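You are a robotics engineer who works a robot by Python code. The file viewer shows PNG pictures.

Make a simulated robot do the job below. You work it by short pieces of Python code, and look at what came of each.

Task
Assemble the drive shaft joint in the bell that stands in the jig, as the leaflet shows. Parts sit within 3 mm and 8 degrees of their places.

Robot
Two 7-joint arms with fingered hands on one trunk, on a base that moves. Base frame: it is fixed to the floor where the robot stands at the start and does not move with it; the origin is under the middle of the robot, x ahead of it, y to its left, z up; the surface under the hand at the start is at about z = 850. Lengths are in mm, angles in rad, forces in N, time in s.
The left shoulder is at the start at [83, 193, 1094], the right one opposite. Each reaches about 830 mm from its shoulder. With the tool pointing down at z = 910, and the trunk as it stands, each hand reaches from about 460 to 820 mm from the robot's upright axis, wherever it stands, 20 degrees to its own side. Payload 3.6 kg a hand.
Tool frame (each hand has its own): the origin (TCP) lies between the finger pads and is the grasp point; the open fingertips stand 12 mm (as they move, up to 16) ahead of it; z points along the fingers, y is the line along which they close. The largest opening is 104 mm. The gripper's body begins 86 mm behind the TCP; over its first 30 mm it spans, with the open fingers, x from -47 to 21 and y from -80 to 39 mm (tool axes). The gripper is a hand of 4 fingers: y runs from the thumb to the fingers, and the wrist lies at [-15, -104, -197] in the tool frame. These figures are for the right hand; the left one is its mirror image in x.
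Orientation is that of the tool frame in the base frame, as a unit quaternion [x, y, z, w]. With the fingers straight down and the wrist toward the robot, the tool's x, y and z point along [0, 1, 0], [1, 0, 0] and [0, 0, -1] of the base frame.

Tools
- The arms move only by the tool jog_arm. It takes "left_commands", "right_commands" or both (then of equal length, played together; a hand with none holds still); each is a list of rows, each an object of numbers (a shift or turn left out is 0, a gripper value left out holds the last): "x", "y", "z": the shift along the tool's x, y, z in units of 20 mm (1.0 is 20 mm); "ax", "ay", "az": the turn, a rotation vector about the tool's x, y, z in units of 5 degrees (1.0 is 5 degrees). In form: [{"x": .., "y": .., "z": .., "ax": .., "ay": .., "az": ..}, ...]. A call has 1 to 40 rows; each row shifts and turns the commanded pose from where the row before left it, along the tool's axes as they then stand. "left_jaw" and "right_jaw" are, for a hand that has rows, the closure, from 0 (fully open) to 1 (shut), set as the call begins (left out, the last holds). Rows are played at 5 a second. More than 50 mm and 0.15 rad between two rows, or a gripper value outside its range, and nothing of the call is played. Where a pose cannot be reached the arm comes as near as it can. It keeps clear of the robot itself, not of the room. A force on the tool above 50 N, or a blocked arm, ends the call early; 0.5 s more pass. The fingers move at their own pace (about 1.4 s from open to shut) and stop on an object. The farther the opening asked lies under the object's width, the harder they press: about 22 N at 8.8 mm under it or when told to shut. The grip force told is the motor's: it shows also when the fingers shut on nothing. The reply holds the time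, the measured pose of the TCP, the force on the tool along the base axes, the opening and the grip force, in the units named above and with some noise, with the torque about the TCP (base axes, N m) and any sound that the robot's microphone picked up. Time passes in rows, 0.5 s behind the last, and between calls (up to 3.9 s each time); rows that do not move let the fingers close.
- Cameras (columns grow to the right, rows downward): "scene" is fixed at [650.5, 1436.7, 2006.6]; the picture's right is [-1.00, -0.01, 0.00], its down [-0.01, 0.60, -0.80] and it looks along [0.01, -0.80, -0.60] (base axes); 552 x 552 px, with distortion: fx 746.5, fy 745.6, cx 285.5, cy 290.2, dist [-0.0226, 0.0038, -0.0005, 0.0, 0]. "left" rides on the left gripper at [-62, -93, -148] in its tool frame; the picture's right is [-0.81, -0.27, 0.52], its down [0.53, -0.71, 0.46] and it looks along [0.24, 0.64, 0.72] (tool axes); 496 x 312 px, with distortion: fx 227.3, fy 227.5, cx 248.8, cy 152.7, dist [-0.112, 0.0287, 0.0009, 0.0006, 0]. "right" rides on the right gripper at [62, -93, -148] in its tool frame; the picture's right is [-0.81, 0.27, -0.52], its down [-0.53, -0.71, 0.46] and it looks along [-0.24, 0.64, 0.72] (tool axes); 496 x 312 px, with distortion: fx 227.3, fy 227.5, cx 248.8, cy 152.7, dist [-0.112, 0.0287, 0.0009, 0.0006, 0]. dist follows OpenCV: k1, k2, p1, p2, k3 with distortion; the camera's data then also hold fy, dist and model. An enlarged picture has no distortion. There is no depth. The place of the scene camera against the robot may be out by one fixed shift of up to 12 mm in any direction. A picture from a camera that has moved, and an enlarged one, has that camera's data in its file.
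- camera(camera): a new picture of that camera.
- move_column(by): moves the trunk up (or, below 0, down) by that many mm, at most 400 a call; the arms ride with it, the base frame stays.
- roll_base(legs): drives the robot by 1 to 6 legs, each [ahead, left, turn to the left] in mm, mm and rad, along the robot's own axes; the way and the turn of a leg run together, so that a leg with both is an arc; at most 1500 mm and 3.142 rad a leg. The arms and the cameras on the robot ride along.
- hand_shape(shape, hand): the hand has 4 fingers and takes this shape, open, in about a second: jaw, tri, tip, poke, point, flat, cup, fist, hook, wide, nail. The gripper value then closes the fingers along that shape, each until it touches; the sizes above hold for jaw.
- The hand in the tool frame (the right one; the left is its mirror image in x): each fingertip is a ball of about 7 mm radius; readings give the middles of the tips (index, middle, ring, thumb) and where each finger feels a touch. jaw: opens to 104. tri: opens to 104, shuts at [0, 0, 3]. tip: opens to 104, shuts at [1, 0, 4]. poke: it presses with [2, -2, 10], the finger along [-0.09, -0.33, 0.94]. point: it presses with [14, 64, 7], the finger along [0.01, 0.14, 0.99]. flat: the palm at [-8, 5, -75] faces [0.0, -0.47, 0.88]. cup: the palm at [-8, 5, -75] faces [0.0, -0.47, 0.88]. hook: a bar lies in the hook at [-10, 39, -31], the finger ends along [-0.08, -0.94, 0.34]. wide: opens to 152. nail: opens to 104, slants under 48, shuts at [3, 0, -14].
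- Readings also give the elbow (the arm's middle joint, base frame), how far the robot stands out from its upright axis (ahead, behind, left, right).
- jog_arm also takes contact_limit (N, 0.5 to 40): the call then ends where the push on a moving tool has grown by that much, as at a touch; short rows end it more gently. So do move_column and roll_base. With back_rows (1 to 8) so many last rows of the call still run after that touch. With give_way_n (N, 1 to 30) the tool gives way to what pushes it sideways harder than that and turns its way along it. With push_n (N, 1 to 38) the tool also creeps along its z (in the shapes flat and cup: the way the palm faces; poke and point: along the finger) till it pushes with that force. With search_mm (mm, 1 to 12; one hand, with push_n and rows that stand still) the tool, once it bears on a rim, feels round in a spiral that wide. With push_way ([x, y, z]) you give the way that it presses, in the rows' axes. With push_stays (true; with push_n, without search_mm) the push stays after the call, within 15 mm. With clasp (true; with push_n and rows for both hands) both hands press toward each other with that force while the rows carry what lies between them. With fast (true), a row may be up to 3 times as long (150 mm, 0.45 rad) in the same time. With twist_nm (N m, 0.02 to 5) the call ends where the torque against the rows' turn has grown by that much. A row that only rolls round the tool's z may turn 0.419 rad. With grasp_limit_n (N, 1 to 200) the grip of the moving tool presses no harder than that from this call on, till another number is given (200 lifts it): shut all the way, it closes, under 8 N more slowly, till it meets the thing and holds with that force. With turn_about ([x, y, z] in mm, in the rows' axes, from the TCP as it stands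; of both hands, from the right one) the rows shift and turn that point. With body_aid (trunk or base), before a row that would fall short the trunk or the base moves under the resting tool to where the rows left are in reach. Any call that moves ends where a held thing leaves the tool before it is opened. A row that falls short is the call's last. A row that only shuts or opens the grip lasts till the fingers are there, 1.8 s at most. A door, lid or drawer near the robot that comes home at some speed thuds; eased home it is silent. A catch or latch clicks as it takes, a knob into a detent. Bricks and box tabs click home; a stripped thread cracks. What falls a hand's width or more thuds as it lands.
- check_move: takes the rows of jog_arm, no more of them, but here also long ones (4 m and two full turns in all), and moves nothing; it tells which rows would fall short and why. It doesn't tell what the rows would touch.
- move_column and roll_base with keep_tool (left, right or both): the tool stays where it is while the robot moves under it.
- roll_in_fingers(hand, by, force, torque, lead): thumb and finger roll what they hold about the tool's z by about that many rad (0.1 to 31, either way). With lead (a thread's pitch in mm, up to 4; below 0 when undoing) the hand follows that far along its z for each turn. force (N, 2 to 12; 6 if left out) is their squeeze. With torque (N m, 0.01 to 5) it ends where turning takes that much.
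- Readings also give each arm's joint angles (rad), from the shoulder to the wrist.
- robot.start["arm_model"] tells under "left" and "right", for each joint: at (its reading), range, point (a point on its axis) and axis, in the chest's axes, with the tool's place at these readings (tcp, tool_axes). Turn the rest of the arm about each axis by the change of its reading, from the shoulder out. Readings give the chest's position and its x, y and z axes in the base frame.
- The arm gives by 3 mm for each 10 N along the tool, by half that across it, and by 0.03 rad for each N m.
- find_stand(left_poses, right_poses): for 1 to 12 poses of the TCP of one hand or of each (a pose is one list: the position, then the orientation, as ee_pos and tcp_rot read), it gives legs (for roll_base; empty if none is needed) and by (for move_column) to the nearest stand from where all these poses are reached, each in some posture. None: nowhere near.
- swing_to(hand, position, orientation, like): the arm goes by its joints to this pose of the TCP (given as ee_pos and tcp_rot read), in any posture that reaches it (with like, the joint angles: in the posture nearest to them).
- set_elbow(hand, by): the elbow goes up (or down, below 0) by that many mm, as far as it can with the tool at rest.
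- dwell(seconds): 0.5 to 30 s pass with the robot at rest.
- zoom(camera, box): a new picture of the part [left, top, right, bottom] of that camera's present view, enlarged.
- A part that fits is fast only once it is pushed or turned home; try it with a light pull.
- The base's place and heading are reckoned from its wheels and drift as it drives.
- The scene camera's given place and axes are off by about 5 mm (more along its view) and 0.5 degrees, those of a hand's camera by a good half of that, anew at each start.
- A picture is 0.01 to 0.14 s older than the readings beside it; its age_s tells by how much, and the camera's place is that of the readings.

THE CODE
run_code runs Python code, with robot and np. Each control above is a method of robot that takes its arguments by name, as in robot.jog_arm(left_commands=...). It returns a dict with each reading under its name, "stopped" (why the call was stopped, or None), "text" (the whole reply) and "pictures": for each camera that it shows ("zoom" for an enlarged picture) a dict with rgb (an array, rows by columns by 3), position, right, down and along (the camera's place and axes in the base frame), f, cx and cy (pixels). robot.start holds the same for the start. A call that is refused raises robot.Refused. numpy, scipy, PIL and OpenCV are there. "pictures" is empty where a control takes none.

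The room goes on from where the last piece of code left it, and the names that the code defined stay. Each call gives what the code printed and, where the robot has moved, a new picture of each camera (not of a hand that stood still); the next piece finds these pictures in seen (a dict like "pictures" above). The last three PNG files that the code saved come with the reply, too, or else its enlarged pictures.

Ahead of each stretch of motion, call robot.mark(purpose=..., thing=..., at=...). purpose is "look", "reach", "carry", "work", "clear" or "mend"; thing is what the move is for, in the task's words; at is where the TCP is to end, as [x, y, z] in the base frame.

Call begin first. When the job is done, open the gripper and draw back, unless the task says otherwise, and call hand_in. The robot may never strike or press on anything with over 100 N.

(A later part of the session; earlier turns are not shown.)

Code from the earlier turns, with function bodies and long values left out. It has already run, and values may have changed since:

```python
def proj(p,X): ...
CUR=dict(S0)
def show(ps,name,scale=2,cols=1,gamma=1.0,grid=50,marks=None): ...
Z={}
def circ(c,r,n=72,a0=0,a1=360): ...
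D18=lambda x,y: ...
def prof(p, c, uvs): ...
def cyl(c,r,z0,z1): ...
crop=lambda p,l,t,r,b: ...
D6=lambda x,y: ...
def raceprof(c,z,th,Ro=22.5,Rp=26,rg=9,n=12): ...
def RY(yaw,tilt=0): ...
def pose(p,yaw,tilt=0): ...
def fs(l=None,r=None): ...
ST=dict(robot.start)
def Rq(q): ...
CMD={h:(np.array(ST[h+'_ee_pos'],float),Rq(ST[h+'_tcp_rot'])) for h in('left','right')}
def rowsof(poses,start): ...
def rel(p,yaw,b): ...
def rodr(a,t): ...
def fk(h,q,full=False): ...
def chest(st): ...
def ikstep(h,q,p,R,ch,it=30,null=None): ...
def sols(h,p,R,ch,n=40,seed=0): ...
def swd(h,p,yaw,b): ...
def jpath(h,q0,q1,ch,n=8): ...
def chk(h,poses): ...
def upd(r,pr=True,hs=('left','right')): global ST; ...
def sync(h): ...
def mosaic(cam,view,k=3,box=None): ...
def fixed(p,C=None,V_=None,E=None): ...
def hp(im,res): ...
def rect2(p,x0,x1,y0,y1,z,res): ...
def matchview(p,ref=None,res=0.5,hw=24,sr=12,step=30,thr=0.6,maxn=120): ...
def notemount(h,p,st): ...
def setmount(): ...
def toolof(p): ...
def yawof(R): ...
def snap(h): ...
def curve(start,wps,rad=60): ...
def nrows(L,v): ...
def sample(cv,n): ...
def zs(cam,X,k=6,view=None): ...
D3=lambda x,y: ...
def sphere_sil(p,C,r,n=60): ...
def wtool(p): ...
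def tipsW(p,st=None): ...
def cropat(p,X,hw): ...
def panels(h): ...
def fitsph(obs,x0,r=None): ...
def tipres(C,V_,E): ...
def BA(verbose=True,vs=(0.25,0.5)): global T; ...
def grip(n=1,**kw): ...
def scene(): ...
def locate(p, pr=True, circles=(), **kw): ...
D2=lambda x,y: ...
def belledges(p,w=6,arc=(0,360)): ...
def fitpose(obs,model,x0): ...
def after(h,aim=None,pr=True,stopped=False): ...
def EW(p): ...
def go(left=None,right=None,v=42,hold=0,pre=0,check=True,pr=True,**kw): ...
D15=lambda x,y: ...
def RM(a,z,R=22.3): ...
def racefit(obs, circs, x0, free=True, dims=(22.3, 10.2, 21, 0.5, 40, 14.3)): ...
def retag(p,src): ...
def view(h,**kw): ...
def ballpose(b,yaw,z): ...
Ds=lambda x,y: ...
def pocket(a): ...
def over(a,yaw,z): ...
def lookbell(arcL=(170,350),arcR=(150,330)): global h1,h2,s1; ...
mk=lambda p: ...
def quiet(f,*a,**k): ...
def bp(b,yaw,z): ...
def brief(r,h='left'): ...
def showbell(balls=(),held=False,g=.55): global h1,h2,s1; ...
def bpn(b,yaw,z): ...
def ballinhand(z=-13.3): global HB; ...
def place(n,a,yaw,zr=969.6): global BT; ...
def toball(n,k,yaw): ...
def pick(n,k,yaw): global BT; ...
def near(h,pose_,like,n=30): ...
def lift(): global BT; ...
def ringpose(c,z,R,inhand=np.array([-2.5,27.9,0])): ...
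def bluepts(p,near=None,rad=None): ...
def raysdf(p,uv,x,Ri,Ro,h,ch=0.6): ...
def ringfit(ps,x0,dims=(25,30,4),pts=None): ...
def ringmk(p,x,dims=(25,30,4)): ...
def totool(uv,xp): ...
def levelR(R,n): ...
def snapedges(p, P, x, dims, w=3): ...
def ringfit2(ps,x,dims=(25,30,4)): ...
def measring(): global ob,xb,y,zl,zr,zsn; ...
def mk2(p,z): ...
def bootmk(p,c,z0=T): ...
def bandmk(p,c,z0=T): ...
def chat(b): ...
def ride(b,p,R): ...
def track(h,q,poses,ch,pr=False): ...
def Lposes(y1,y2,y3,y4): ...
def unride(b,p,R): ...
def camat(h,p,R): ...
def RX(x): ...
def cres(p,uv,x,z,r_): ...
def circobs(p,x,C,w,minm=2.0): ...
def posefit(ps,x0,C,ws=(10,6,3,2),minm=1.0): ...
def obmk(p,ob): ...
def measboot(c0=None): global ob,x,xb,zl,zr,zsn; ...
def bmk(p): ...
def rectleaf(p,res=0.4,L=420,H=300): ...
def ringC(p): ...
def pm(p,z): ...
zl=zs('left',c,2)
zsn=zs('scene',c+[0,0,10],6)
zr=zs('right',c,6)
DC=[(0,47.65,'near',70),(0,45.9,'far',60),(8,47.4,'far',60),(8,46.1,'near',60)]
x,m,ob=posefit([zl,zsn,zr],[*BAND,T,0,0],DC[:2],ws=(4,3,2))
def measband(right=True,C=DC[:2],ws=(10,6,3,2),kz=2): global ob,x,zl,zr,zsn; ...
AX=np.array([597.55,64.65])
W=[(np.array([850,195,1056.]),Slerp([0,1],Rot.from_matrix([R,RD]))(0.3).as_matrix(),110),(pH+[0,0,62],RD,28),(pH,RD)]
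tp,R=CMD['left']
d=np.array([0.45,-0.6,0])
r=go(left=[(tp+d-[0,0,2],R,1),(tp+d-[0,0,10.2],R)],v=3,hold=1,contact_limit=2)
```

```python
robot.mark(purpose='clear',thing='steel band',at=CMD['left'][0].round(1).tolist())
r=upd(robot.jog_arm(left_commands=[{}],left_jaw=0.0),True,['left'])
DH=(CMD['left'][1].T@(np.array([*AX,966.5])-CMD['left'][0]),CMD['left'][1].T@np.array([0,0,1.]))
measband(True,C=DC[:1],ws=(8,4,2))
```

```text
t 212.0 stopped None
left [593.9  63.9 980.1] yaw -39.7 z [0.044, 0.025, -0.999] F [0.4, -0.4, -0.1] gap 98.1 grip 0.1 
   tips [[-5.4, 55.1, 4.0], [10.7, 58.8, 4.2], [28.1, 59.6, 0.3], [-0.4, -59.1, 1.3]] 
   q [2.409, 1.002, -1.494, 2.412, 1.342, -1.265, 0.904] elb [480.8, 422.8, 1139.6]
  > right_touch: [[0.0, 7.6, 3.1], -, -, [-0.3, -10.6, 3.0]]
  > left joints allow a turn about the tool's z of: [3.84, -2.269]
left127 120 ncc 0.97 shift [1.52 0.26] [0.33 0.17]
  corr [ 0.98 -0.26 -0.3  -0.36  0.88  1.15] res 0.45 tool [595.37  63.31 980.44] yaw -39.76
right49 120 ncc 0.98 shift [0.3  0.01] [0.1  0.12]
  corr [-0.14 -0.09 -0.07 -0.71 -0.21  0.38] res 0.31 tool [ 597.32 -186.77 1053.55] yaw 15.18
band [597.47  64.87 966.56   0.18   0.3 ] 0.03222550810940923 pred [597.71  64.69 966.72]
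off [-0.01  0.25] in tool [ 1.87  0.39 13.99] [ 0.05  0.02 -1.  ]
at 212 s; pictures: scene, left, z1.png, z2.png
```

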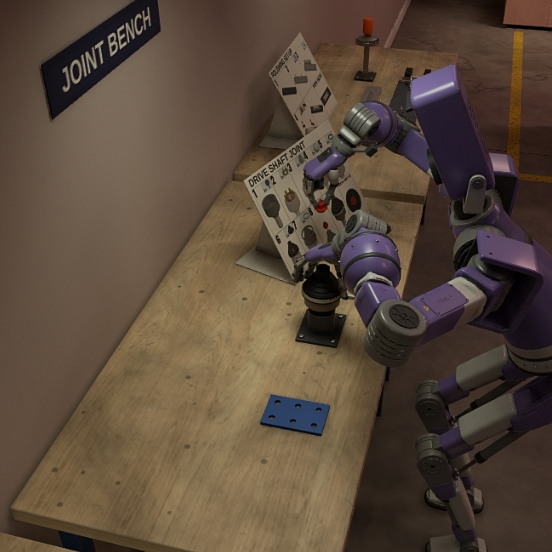

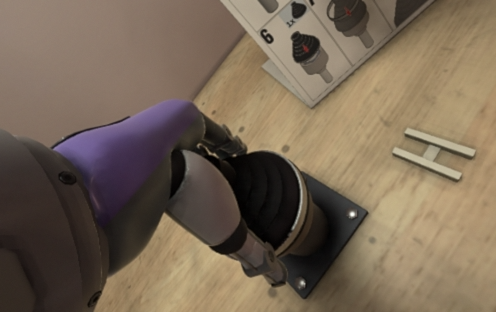

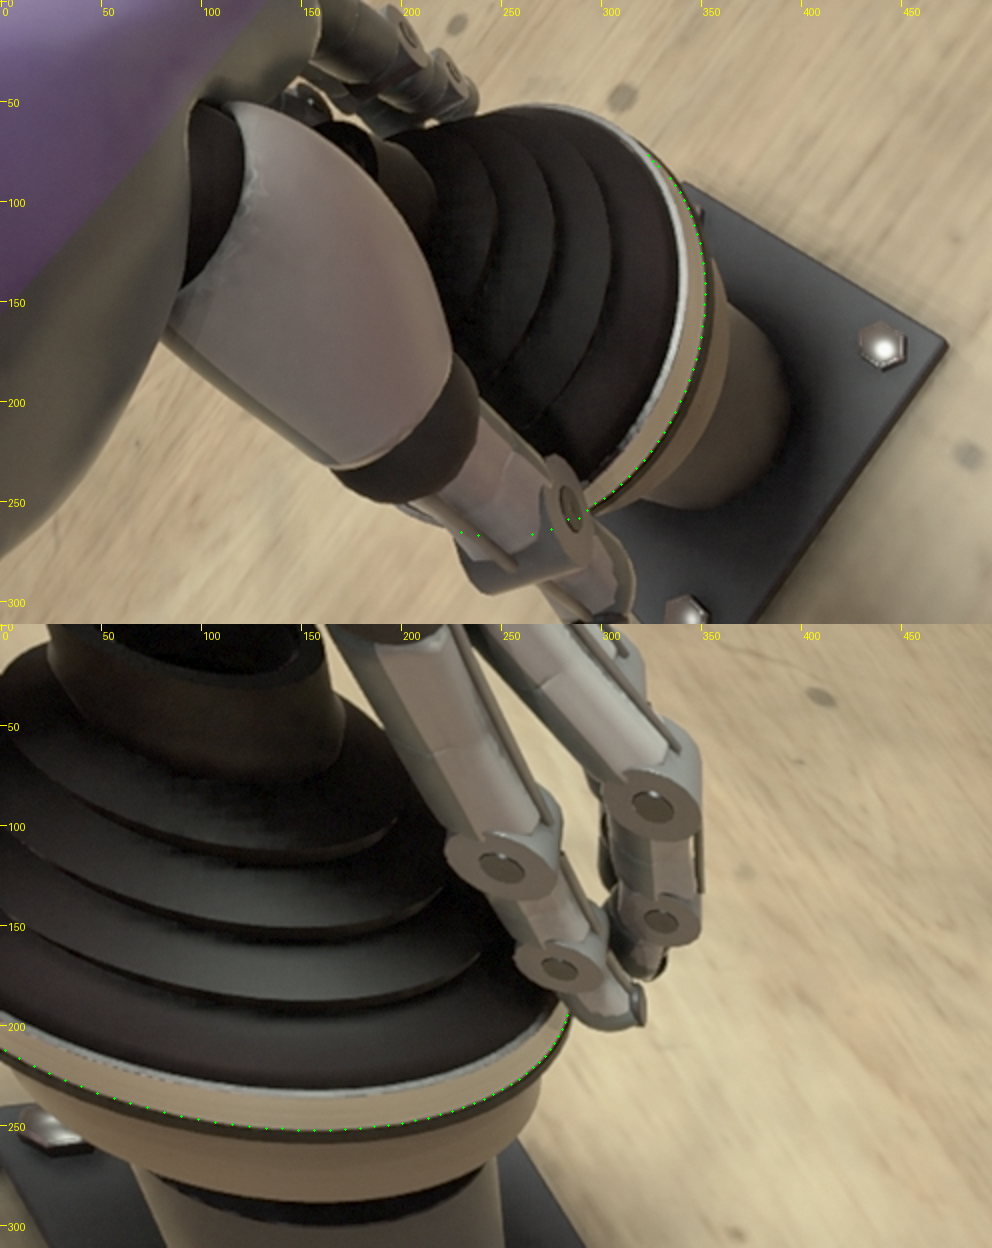

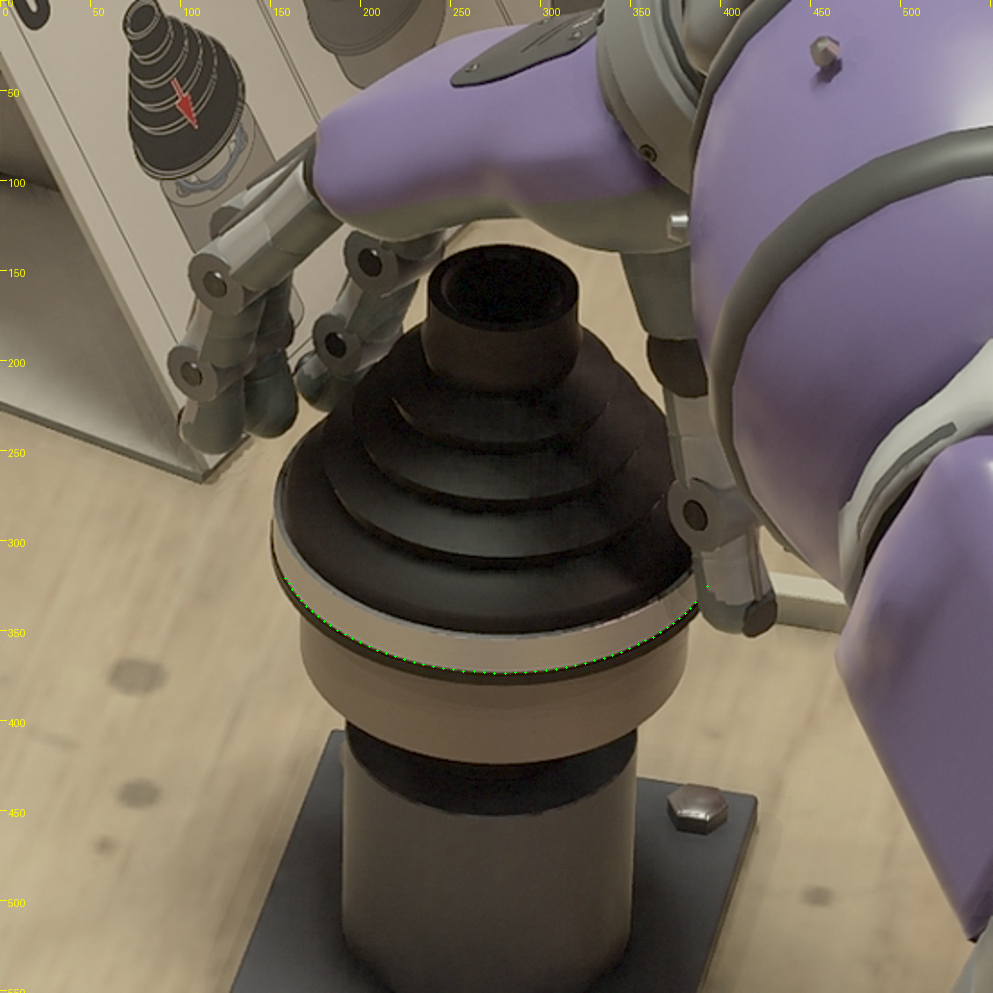

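```python
NECK=np.array([597.54,64.68,1031.7])
for pos,yw in (((560,280,1080),-35),((590,280,1080),-45),((610,270,1070),-45),((600,290,1090),-50)):
    q=camat('left',np.array(pos,float),RY(yw)); print(pos,yw,proj(q,np.array([NECK,NECK+[0,0,30],NECK-[0,0,70]])).round(0).tolist(),np.linalg.norm(q['position']-NECK).round(0),chk('left',[(np.array(pos,float),RY(yw))]))
tpR,RR=CMD['right']; c=tpR+RR@np.array([0.7,-0.8,24.3])
pr_=zs('right',c+[0,0,12],6); ps_=zs('scene',c+[0,0,12],6)
PC=[(8.5,16.6,'near',70),(11,16.4,'far',90),(24,8.5,'far',60)]
def plugmk(p,x): return [proj(fixed(p),np.vstack([circ([0,0,z],r_,40) for z,r_ in ((0,9.5),(8.5,16.6),(11,16.6),(24,8.8))])@RX(x).T+x[:3])]
x0=np.r_[c,0,0]
show([pr_],'z1.png',2,gamma=0.7,marks=[plugmk(pr_,x0)]); show([cropat(ps_,c,110)],'z2.png',4,gamma=0.7,marks=[plugmk(cropat(ps_,c,110),x0)])
pp=[Z['plug','scene'],Z['plug','right']]
show([cropat(p,np.array([434,-168,860.]),70) for p in pp],'z3.png',5,2,gamma=0.7)
```

```text
(560, 280, 1080) -35 [[334.0, 46.0], [328.0, 26.0], [346.0, 83.0]] 329.0 every row is in reach
(590, 280, 1080) -45 [[328.0, 48.0], [321.0, 29.0], [340.0, 85.0]] 329.0 every row is in reach
(610, 270, 1070) -45 [[339.0, 46.0], [333.0, 24.0], [351.0, 85.0]] 309.0 every row is in reach
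(600, 290, 1090) -50 [[324.0, 50.0], [318.0, 32.0], [337.0, 85.0]] 345.0 every row is in reach
at 212 s; pictures: scene, z1.png, z2.png, z3.png
```

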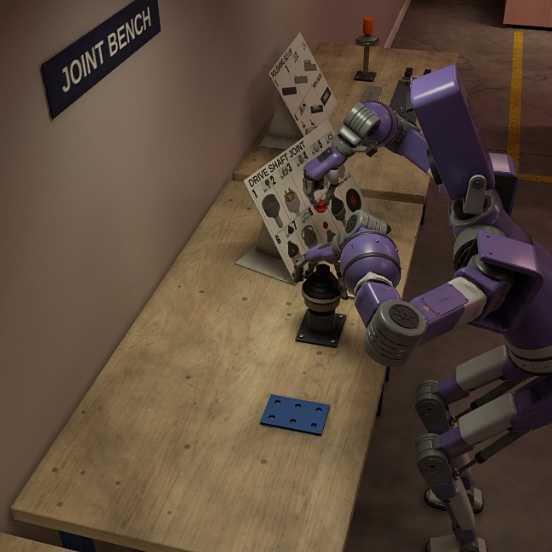

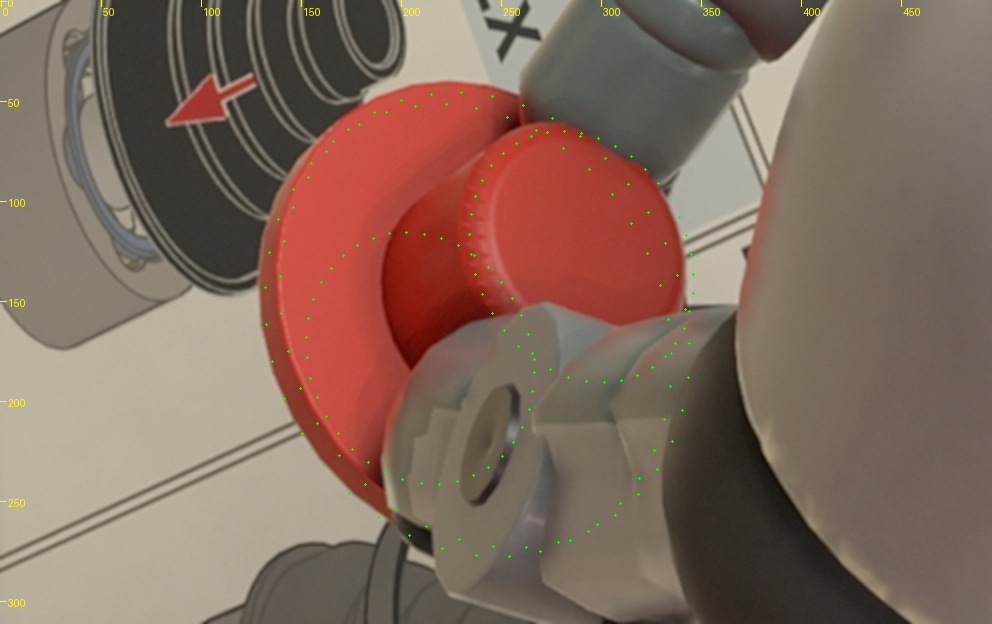

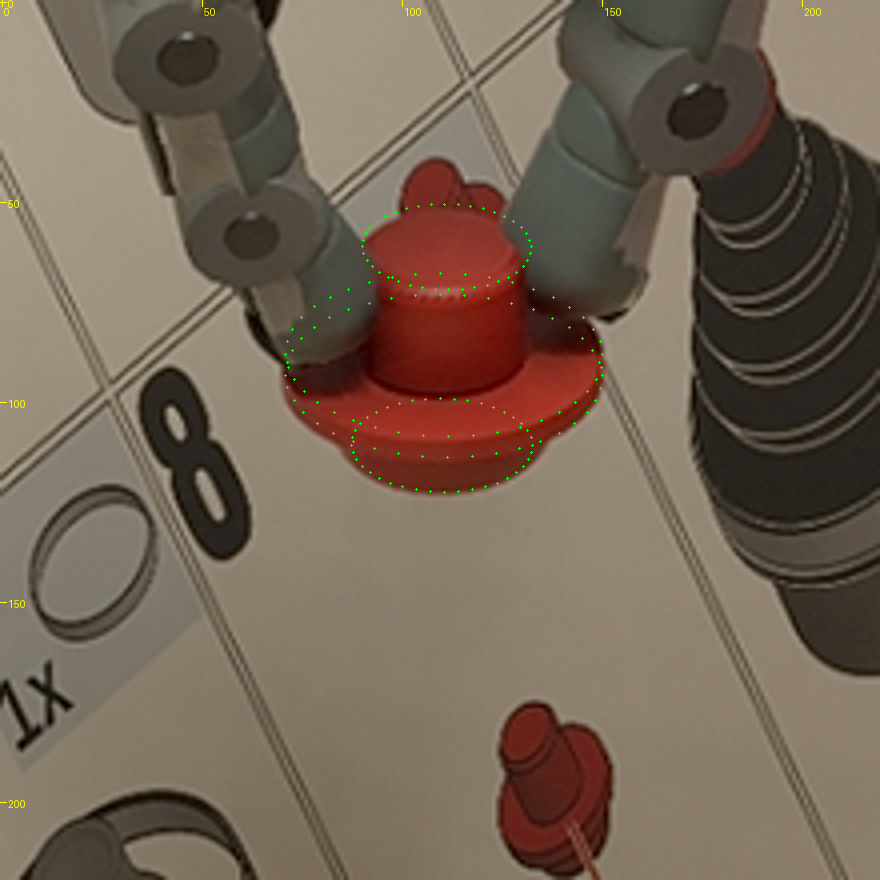

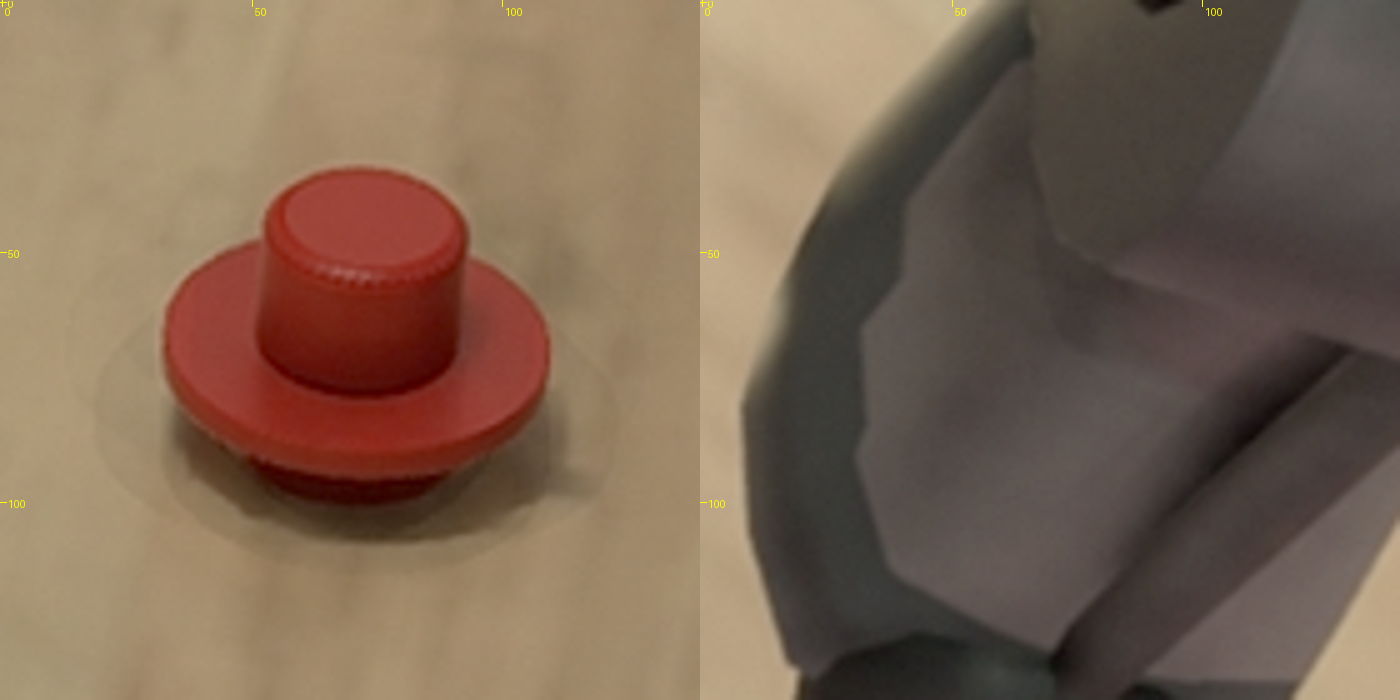

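```python
PC=[(8.3,16.6,'near',70),(11,16.5,'far',100),(11,8.7,'near',60),(24,8.2,'far',60)]
xp,m,ob=posefit([pr_,ps_],x0,PC,ws=(6,3,2)); print(xp,m)
PH=(RR.T@(xp[:3]-tpR),RR.T@RX(xp)[:,2]); print(PH)
show([pr_],'z1.png',2,gamma=0.7,marks=[obmk(pr_,ob)])
chN=chest(ST); qL=np.array(ST['left_joint angles']); qR=np.array(ST['right_joint angles'])
sp=fixed(CUR['scene'])['position']; dv=(sp-NECK)/np.linalg.norm(sp-NECK)
for pos,yw in (((540,270,1070),-35),((530,290,1070),-40),((550,300,1060),-40),((560,320,1050),-45)):
    pos=np.array(pos,float); R_=RY(yw); q=camat('left',pos,R_)
    o=track('left',qL,[(CMD['left'][0]+[0,0,45],CMD['left'][1]),(pos,R_)],chN); P=chN[0]+fk('left',o[-1][2],True)[2]@chN[1].T
    key=np.array([pos+R_@np.array(v,float) for v in ([30,60,0],[40,40,-90],[15,-40,-150])]+[P[5],P[3]])
    print(pos,yw,proj(q,np.array([NECK,NECK+[0,0,25]])).round(0).tolist(),'marg',round(o[-1][1],2),'ray dist',np.linalg.norm(np.cross(key-NECK,dv),axis=1).round(0),chk('left',[(pos,R_)]))
for yw in (15,25,35):
    print(yw); track('right',qR,[(NECK+[0,0,45],RY(yw)),(NECK+[0,0,15],RY(yw))],chN,True)
```

```text
[ 596.25 -186.18 1029.26   -1.01    1.15] 0.11538531520325476
(array([ 0.86, -0.77, 24.29]), array([ 0.01,  0.02, -1.  ]))
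[ 540.  270. 1070.] -35 [[315.0, 46.0], [308.0, 30.0]] marg 0.12 ray dist [ 82.  22.  93. 150. 372.] every row is in reach
[ 530.  290. 1070.] -40 [[300.0, 39.0], [293.0, 24.0]] marg 0.12 ray dist [ 90.  35.  99. 152. 391.] every row is in reach
[ 550.  300. 1060.] -40 [[314.0, 26.0], [307.0, 10.0]] marg 0.14 ray dist [105.  42.  80. 131. 389.] every row is in reach
[ 560.  320. 1050.] -45 [[307.0, 14.0], [300.0, -3.0]] marg 0.15 ray dist [122.  60.  74. 116. 393.] every row is in reach
15
    [ 598.   65. 1077.] yaw 15 err 0.0001 marg 0.27 [ 2.41  0.19 -1.2   1.91 -1.82  1.73 -1.85] elb [ 512. -250. 1180.]
    [ 598.   65. 1047.] yaw 15 err 0.0000 marg 0.29 [ 2.36  0.2  -1.24  1.97 -1.88  1.71 -1.81] elb [ 516. -254. 1163.]
25
    [ 598.   65. 1077.] yaw 25 err 0.0001 marg 0.33 [ 2.38  0.23 -1.17  1.92 -1.8   1.65 -2.03] elb [ 512. -263. 1170.]
    [ 598.   65. 1047.] yaw 25 err 0.0000 marg 0.37 [ 2.32  0.24 -1.21  1.98 -1.86  1.62 -1.99] elb [ 514. -268. 1153.]
35
    [ 598.   65. 1077.] yaw 35 err 0.0001 marg 0.33 [ 2.34  0.26 -1.14  1.91 -1.76  1.57 -2.22] elb [ 511. -273. 1160.]
    [ 598.   65. 1047.] yaw 35 err 0.0000 marg 0.45 [ 2.29  0.28 -1.18  1.97 -1.82  1.54 -2.19] elb [ 513. -279. 1142.]
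at 212 s; pictures: scene, z1.png
```

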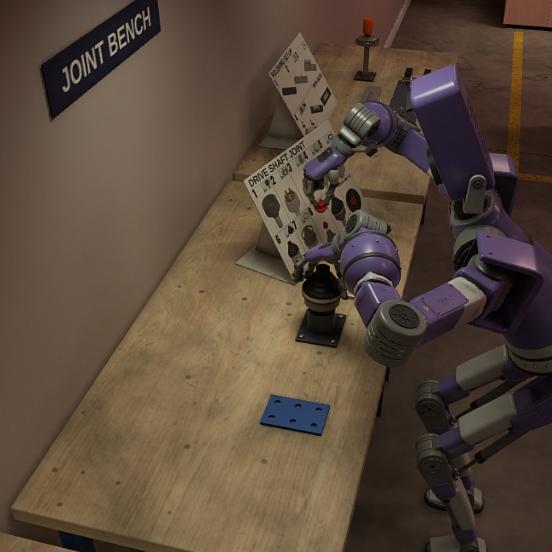

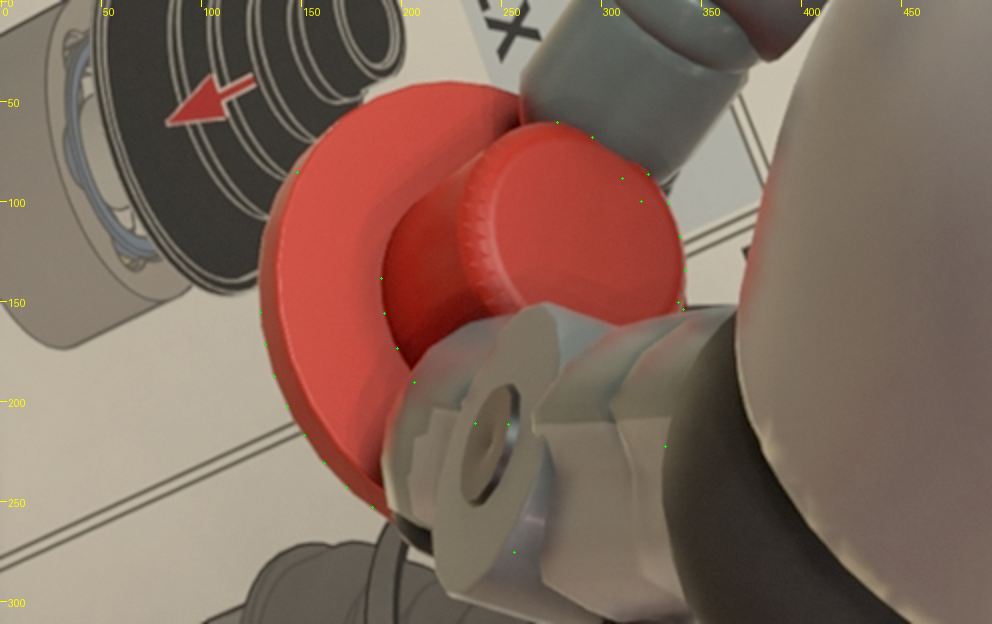

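```python
tp,R=CMD['left']; pL=np.array([545,298,1062.]); RLp=RY(-37)
RP=RY(22); pH=NECK+[0,0,7]-RP@PH[0]
robot.mark(purpose='clear',thing='steel band',at=pL.tolist())
r=go(left=[(tp+[0,0,70],R,40),(pL,RLp)],v=42,pr=False); brief(r)
robot.mark(purpose='carry',thing='red plug',at=(pH-[0,0,15]).round(1).tolist())
tpR,RR=CMD['right']
r=go(right=[(np.array([597,-60,1082.]),RY(19),80),(pH+[0,0,14],RP,14),(pH,RP)],v=32,hold=2)
def measplug(c0=None):
    global zl,zsn,zr,x,ob
    scene(); view('left'); view('right')
    tp,R=CMD['right']; c=tp+R@PH[0] if c0 is None else np.array(c0,float)
    zl=zs('left',c+[0,0,6],6); zsn=cropat(zs('scene',c+[0,0,6],6),c+[0,0,6],110); zr=zs('right',c+[0,0,8],5); ps=[zl,zsn,zr]
    x,m,ob=posefit(ps,[*c,0,0],PC,ws=(8,5,3,2)); print('plug',x,m,'pred',c)
    print('off',x[:3]-NECK,'flange above neck',x[2]+8.3-NECK[2],'in tool',R.T@(x[:3]-tp),R.T@RX(x)[:,2])
    def nk(p): return [(proj(fixed(p),np.vstack([circ(NECK,15.7,40),circ(NECK,11.8,30)])),(80,160,255))]
    show([zl,zr],'z1.png',2,gamma=0.6,marks=[obmk(p,ob)+nk(p) for p in (zl,zr)]); show([zsn],'z2.png',4,gamma=0.6,marks=[obmk(zsn,ob)+nk(zsn)])
measplug()
```

```text
t 214.5 stop None F [-0.4, -0.7, -0.4] gap 98.1 grip 0.2 [] q [2.525, 1.737, -1.223, 2.239, 1.955, -1.508, 0.086]
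t 217.2 stopped None
right [ 596.5   64.7 1064.2] yaw 21.9 z [0.002, -0.001, -1.0] F [1.0, 0.1, 0.6] gap 14.6 grip 8.1 
   tips [[1.0, 13.3, 4.2], [-7.8, -1.6, -59.3], [-25.0, -3.4, -65.2], [0.1, -14.8, 2.8]] 
   q [2.349, 0.223, -1.197, 1.957, -1.845, 1.665, -1.948] elb [513.4, -261.8, 1167.5]
  > right_touch: [[-0.4, 8.4, 4.0], -, -, [0.2, -9.6, 2.6]]
  > right joints allow a turn about the tool's z of: [2.269, -0.873]
   right50 tool by cam [ 598.71   63.57 1063.4 ] yaw 21.90 z [-0.0, 0.0, -1.0] cmd [ 598.57   64.17 1062.99]
left129 120 ncc 0.98 shift [1.03 0.66] [0.14 0.19]
  corr [ 1.55 -0.24  0.09  0.   -0.88 -0.31] res 0.36 tool [ 544.11  296.26 1060.64] yaw -37.11
right51 120 ncc 0.99 shift [1.   0.42] [0.21 0.2 ]
  corr [-0.51  1.31 -0.98  0.43  0.68  1.87] res 0.33 tool [ 597.22   62.91 1063.3 ] yaw 21.82
plug [ 596.79   64.1  1038.91   -0.37   -0.83] 0.08954329632663509 pred [ 596.21   63.45 1039.01]
off [-0.75 -0.58  7.21] flange above neck 15.506478980268867 in tool [ 1.25  0.01 24.4 ] [ 0.01 -0.01 -1.  ]
at 217 s; pictures: scene, right, left, z1.png, z2.png
```

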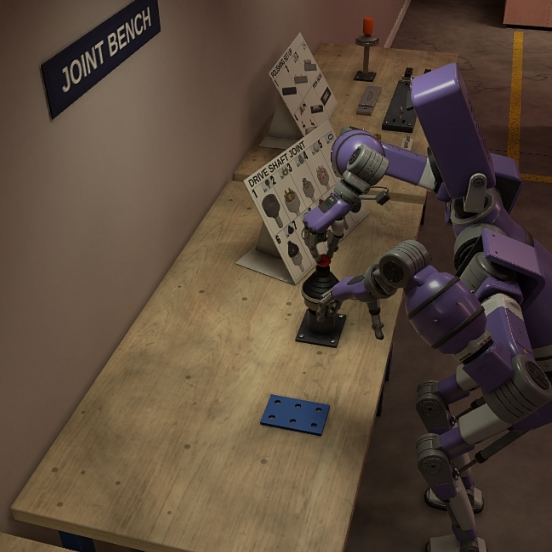

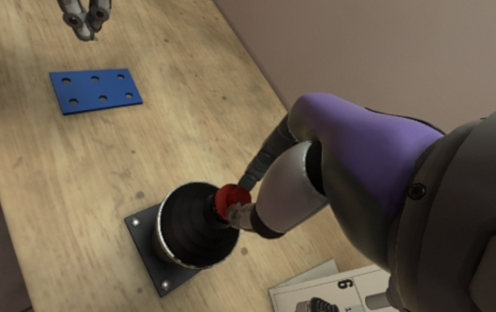

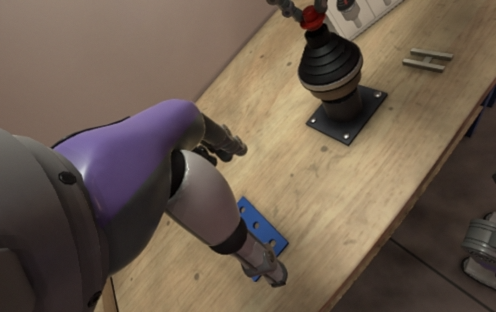

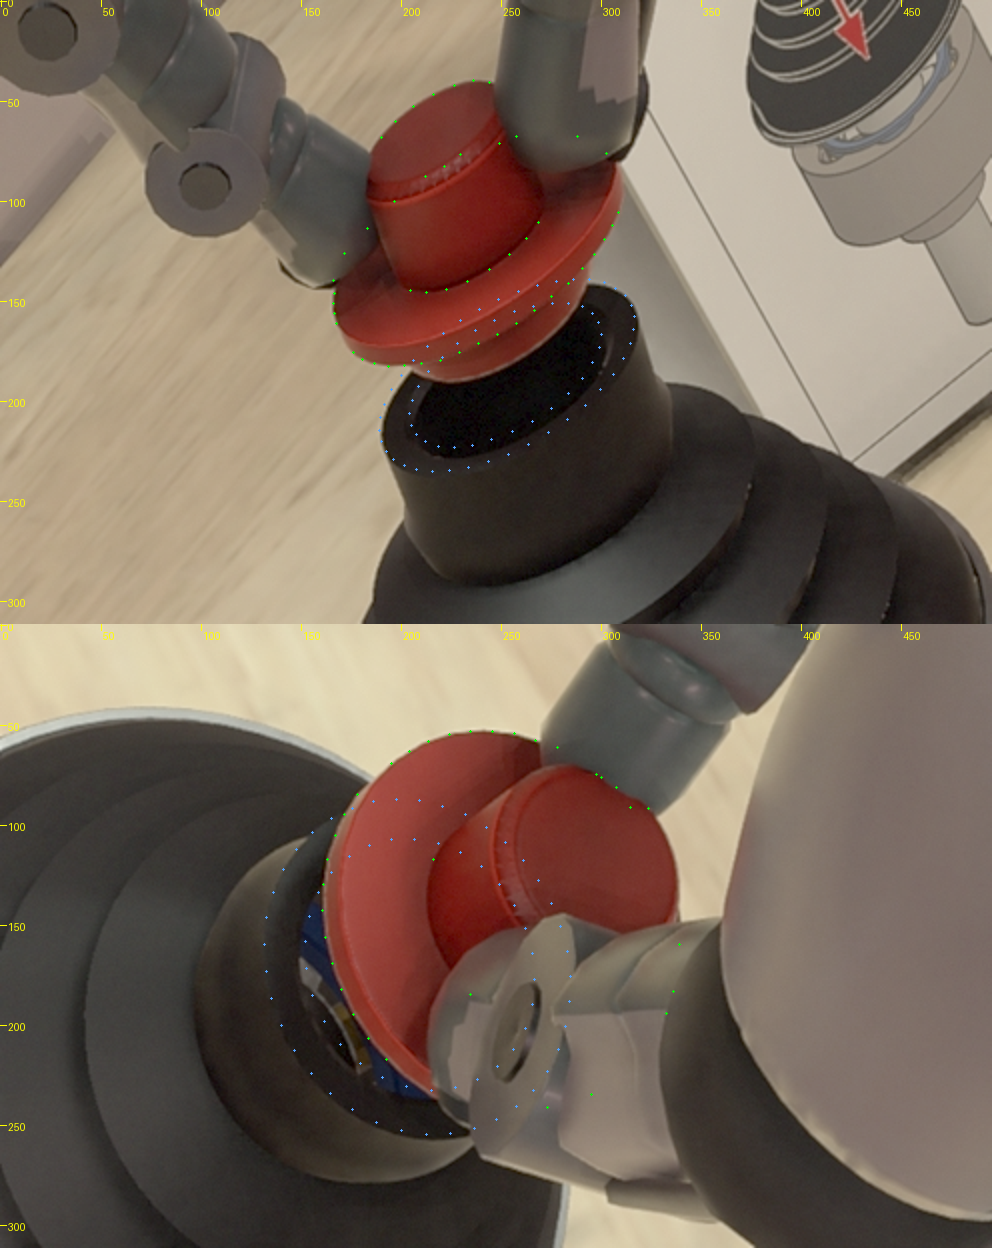

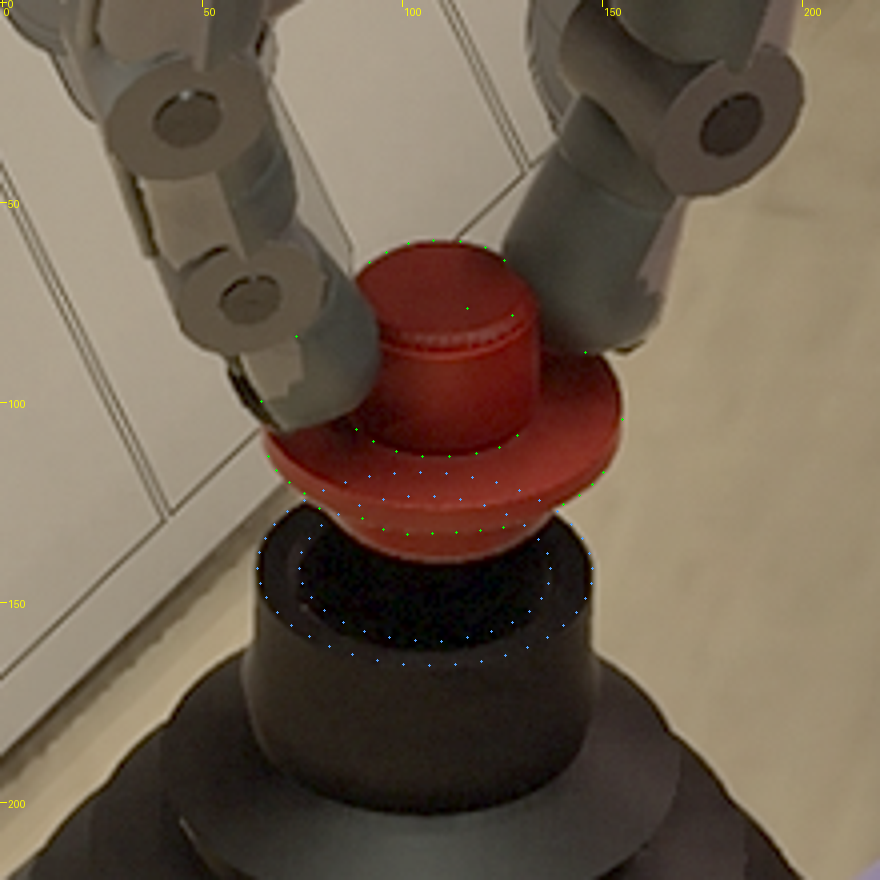

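```python
tp,R=CMD['right']; PH=(R.T@(x[:3]-tp),R.T@RX(x)[:,2])
d=np.array([0.75,0.58,0])
r=go(right=[(tp+d-[0,0,4],R,2),(tp+d-[0,0,13],R)],v=3.5,hold=2,contact_limit=1.5)
print([s for s in r['text'].split('\n') if 'mean' in s])
measplug()
```

```text
t 219.0 stopped None
right [ 597.8   66.5 1049.9] yaw 21.9 z [0.002, -0.001, -1.0] F [0.6, 0.4, 0.0] gap 14.6 grip 8.2 
   tips [[1.0, 13.3, 4.2], [-7.8, -1.6, -59.3], [-25.0, -3.4, -65.2], [0.1, -14.8, 2.8]] 
   q [2.327, 0.227, -1.22, 1.974, -1.871, 1.649, -1.937] elb [515.1, -260.8, 1160.6]
  > right_touch: [[-0.1, 7.5, 3.9], -, -, [-0.4, -10.3, 3.5]]
  > right joints allow a turn about the tool's z of: [2.269, -0.873]
   right52 tool by cam [ 599.87   64.7  1050.84] yaw 21.87 z [0.0011, -0.0007, -1.0] cmd [ 597.97   63.49 1050.3 ]
['left_mean force: [-0.12, -0.39, -0.24]', 'right_mean force: [0.01, -0.07, -0.32]']
left130 120 ncc 0.98 shift [1.1  0.53] [0.17 0.21]
  corr [ 1.52 -0.05  0.13  0.1  -0.77 -0.35] res 0.33 tool [ 544.11  296.33 1060.64] yaw -37.12
right53 120 ncc 0.99 shift [1.11 0.59] [0.23 0.11]
  corr [-0.36  1.48 -0.31  0.45 -0.32  1.87] res 0.29 tool [ 598.75   63.95 1050.17] yaw 21.82
plug [ 598.47   65.03 1025.81   -0.93   -0.87] 0.12071372666273711 pred [ 598.33   65.15 1025.77]
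off [ 0.93  0.35 -5.89] flange above neck 2.414480726285319 in tool [ 1.1   0.1  24.35] [ 0.02 -0.01 -1.  ]
at 219 s; pictures: scene, right, z1.png, z2.png
```

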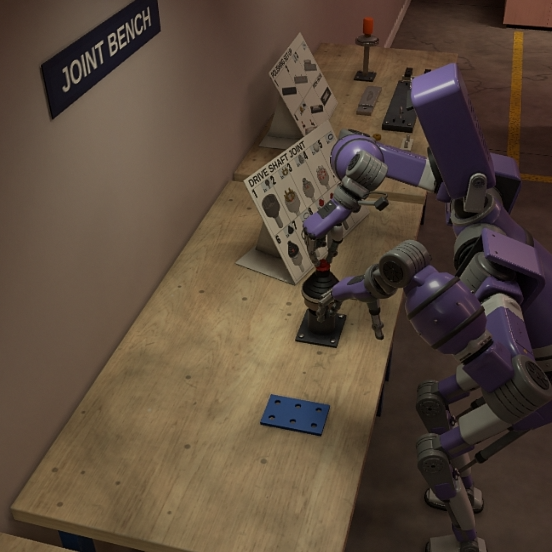

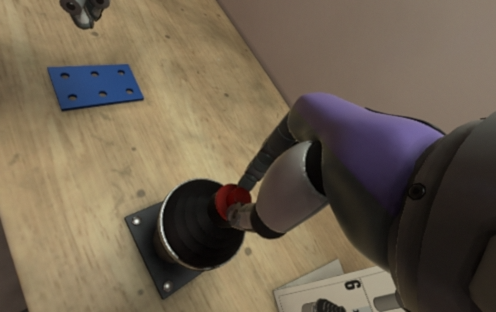

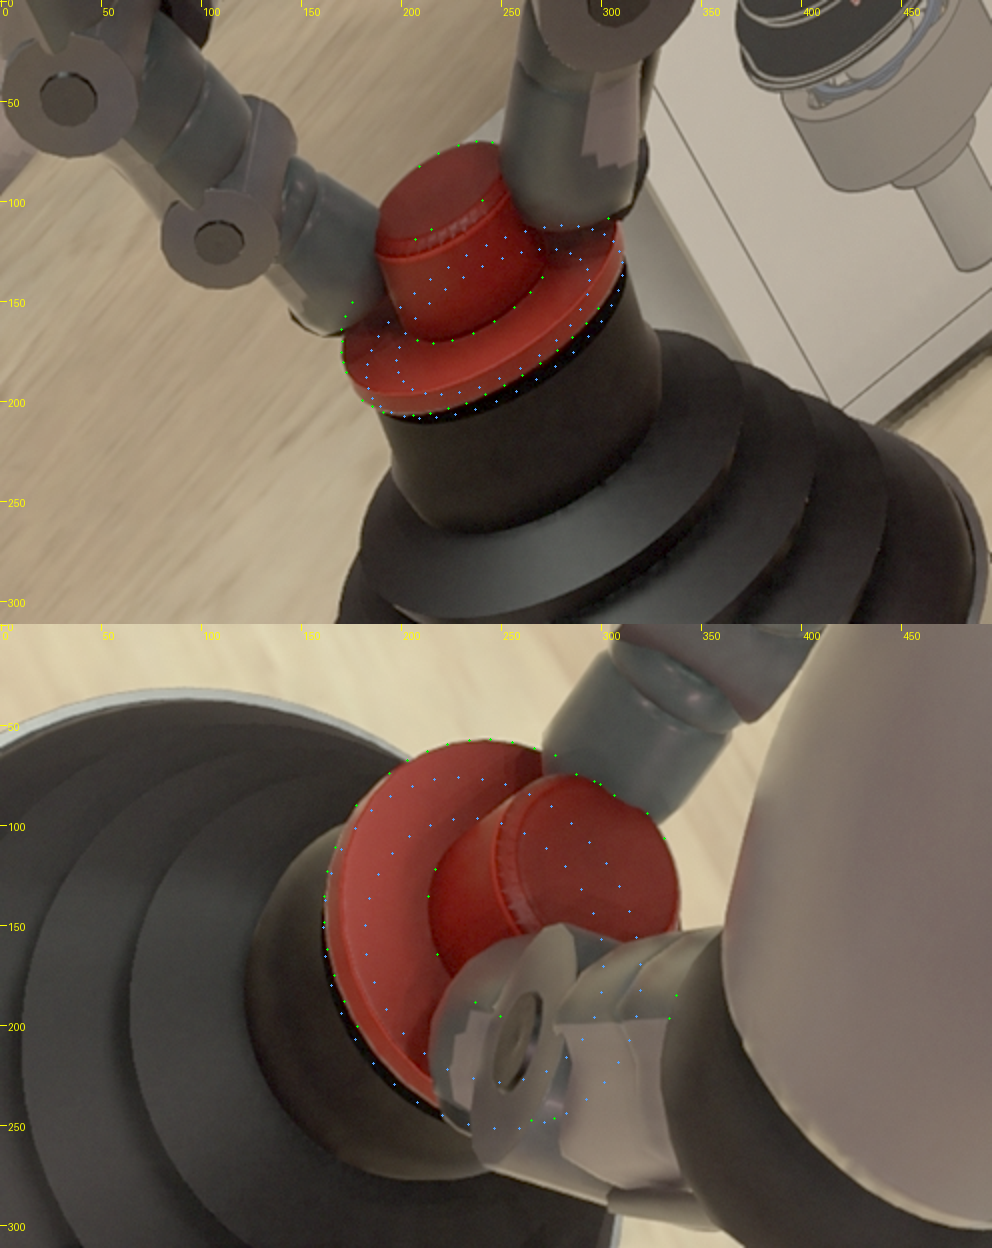

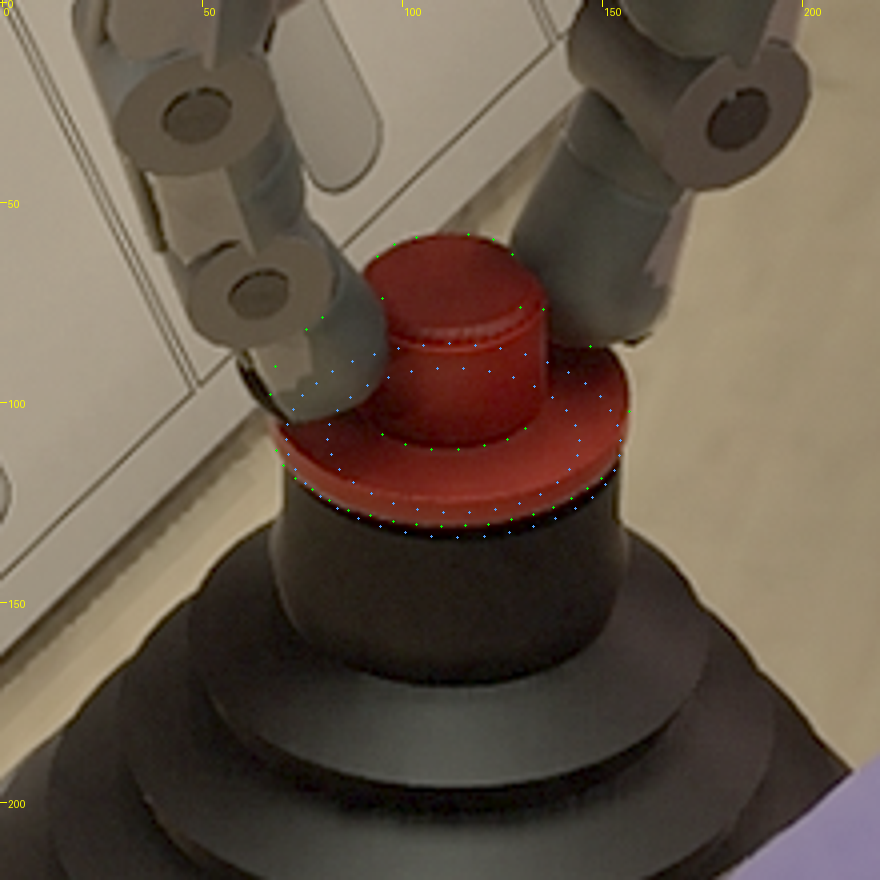

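```python
tp,R=CMD['right']
r=go(right=[(tp+np.array([-0.5,-0.2,-2.2]),R)],v=2,hold=3,contact_limit=1.2)
print([s for s in r['text'].split('\n') if 'mean' in s])
measplug()
```

```text
t 220.6 stopped None
right [ 598.    65.1 1047.6] yaw 21.9 z [0.002, -0.001, -1.0] F [-0.5, -0.5, 0.8] gap 14.6 grip 8.1 
   tips [[1.0, 13.3, 4.2], [-7.8, -1.6, -59.3], [-25.0, -3.4, -65.2], [0.1, -14.8, 2.8]] 
   q [2.323, 0.229, -1.222, 1.976, -1.876, 1.648, -1.936] elb [514.3, -262.1, 1154.2]
  > right_touch: [[-0.5, 8.3, 3.8], -, -, [-0.7, -9.7, 3.6]]
  > right joints allow a turn about the tool's z of: [2.269, -0.873]
   right54 tool by cam [ 598.77   64.85 1047.88] yaw 21.92 z [-0.0004, -0.001, -1.0] cmd [ 598.25   63.75 1047.97]
['left_mean force: [0.07, -0.13, -0.15]', 'right_mean force: [-0.04, 0.09, -0.18]']
left131 120 ncc 0.98 shift [1.11 0.63] [0.16 0.21]
  corr [ 1.65 -0.12  0.14  0.17 -0.94 -0.25] res 0.35 tool [ 544.06  296.31 1060.61] yaw -37.11
right55 120 ncc 0.99 shift [-0.95  0.22] [0.38 0.42]
  corr [ 0.68  0.75 -0.22  1.18  0.97  2.77] res 0.32 tool [ 598.82   63.94 1048.17] yaw 21.82
plug [ 598.07   65.38 1023.45    0.83    0.38] 0.11498888643958924 pred [ 598.4    65.14 1023.77]
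off [ 0.53  0.7  -8.25] flange above neck 0.04725919783390964 in tool [ 1.6  -0.21 24.72] [-0.02  0.   -1.  ]
at 221 s; pictures: scene, z1.png, z2.png
```

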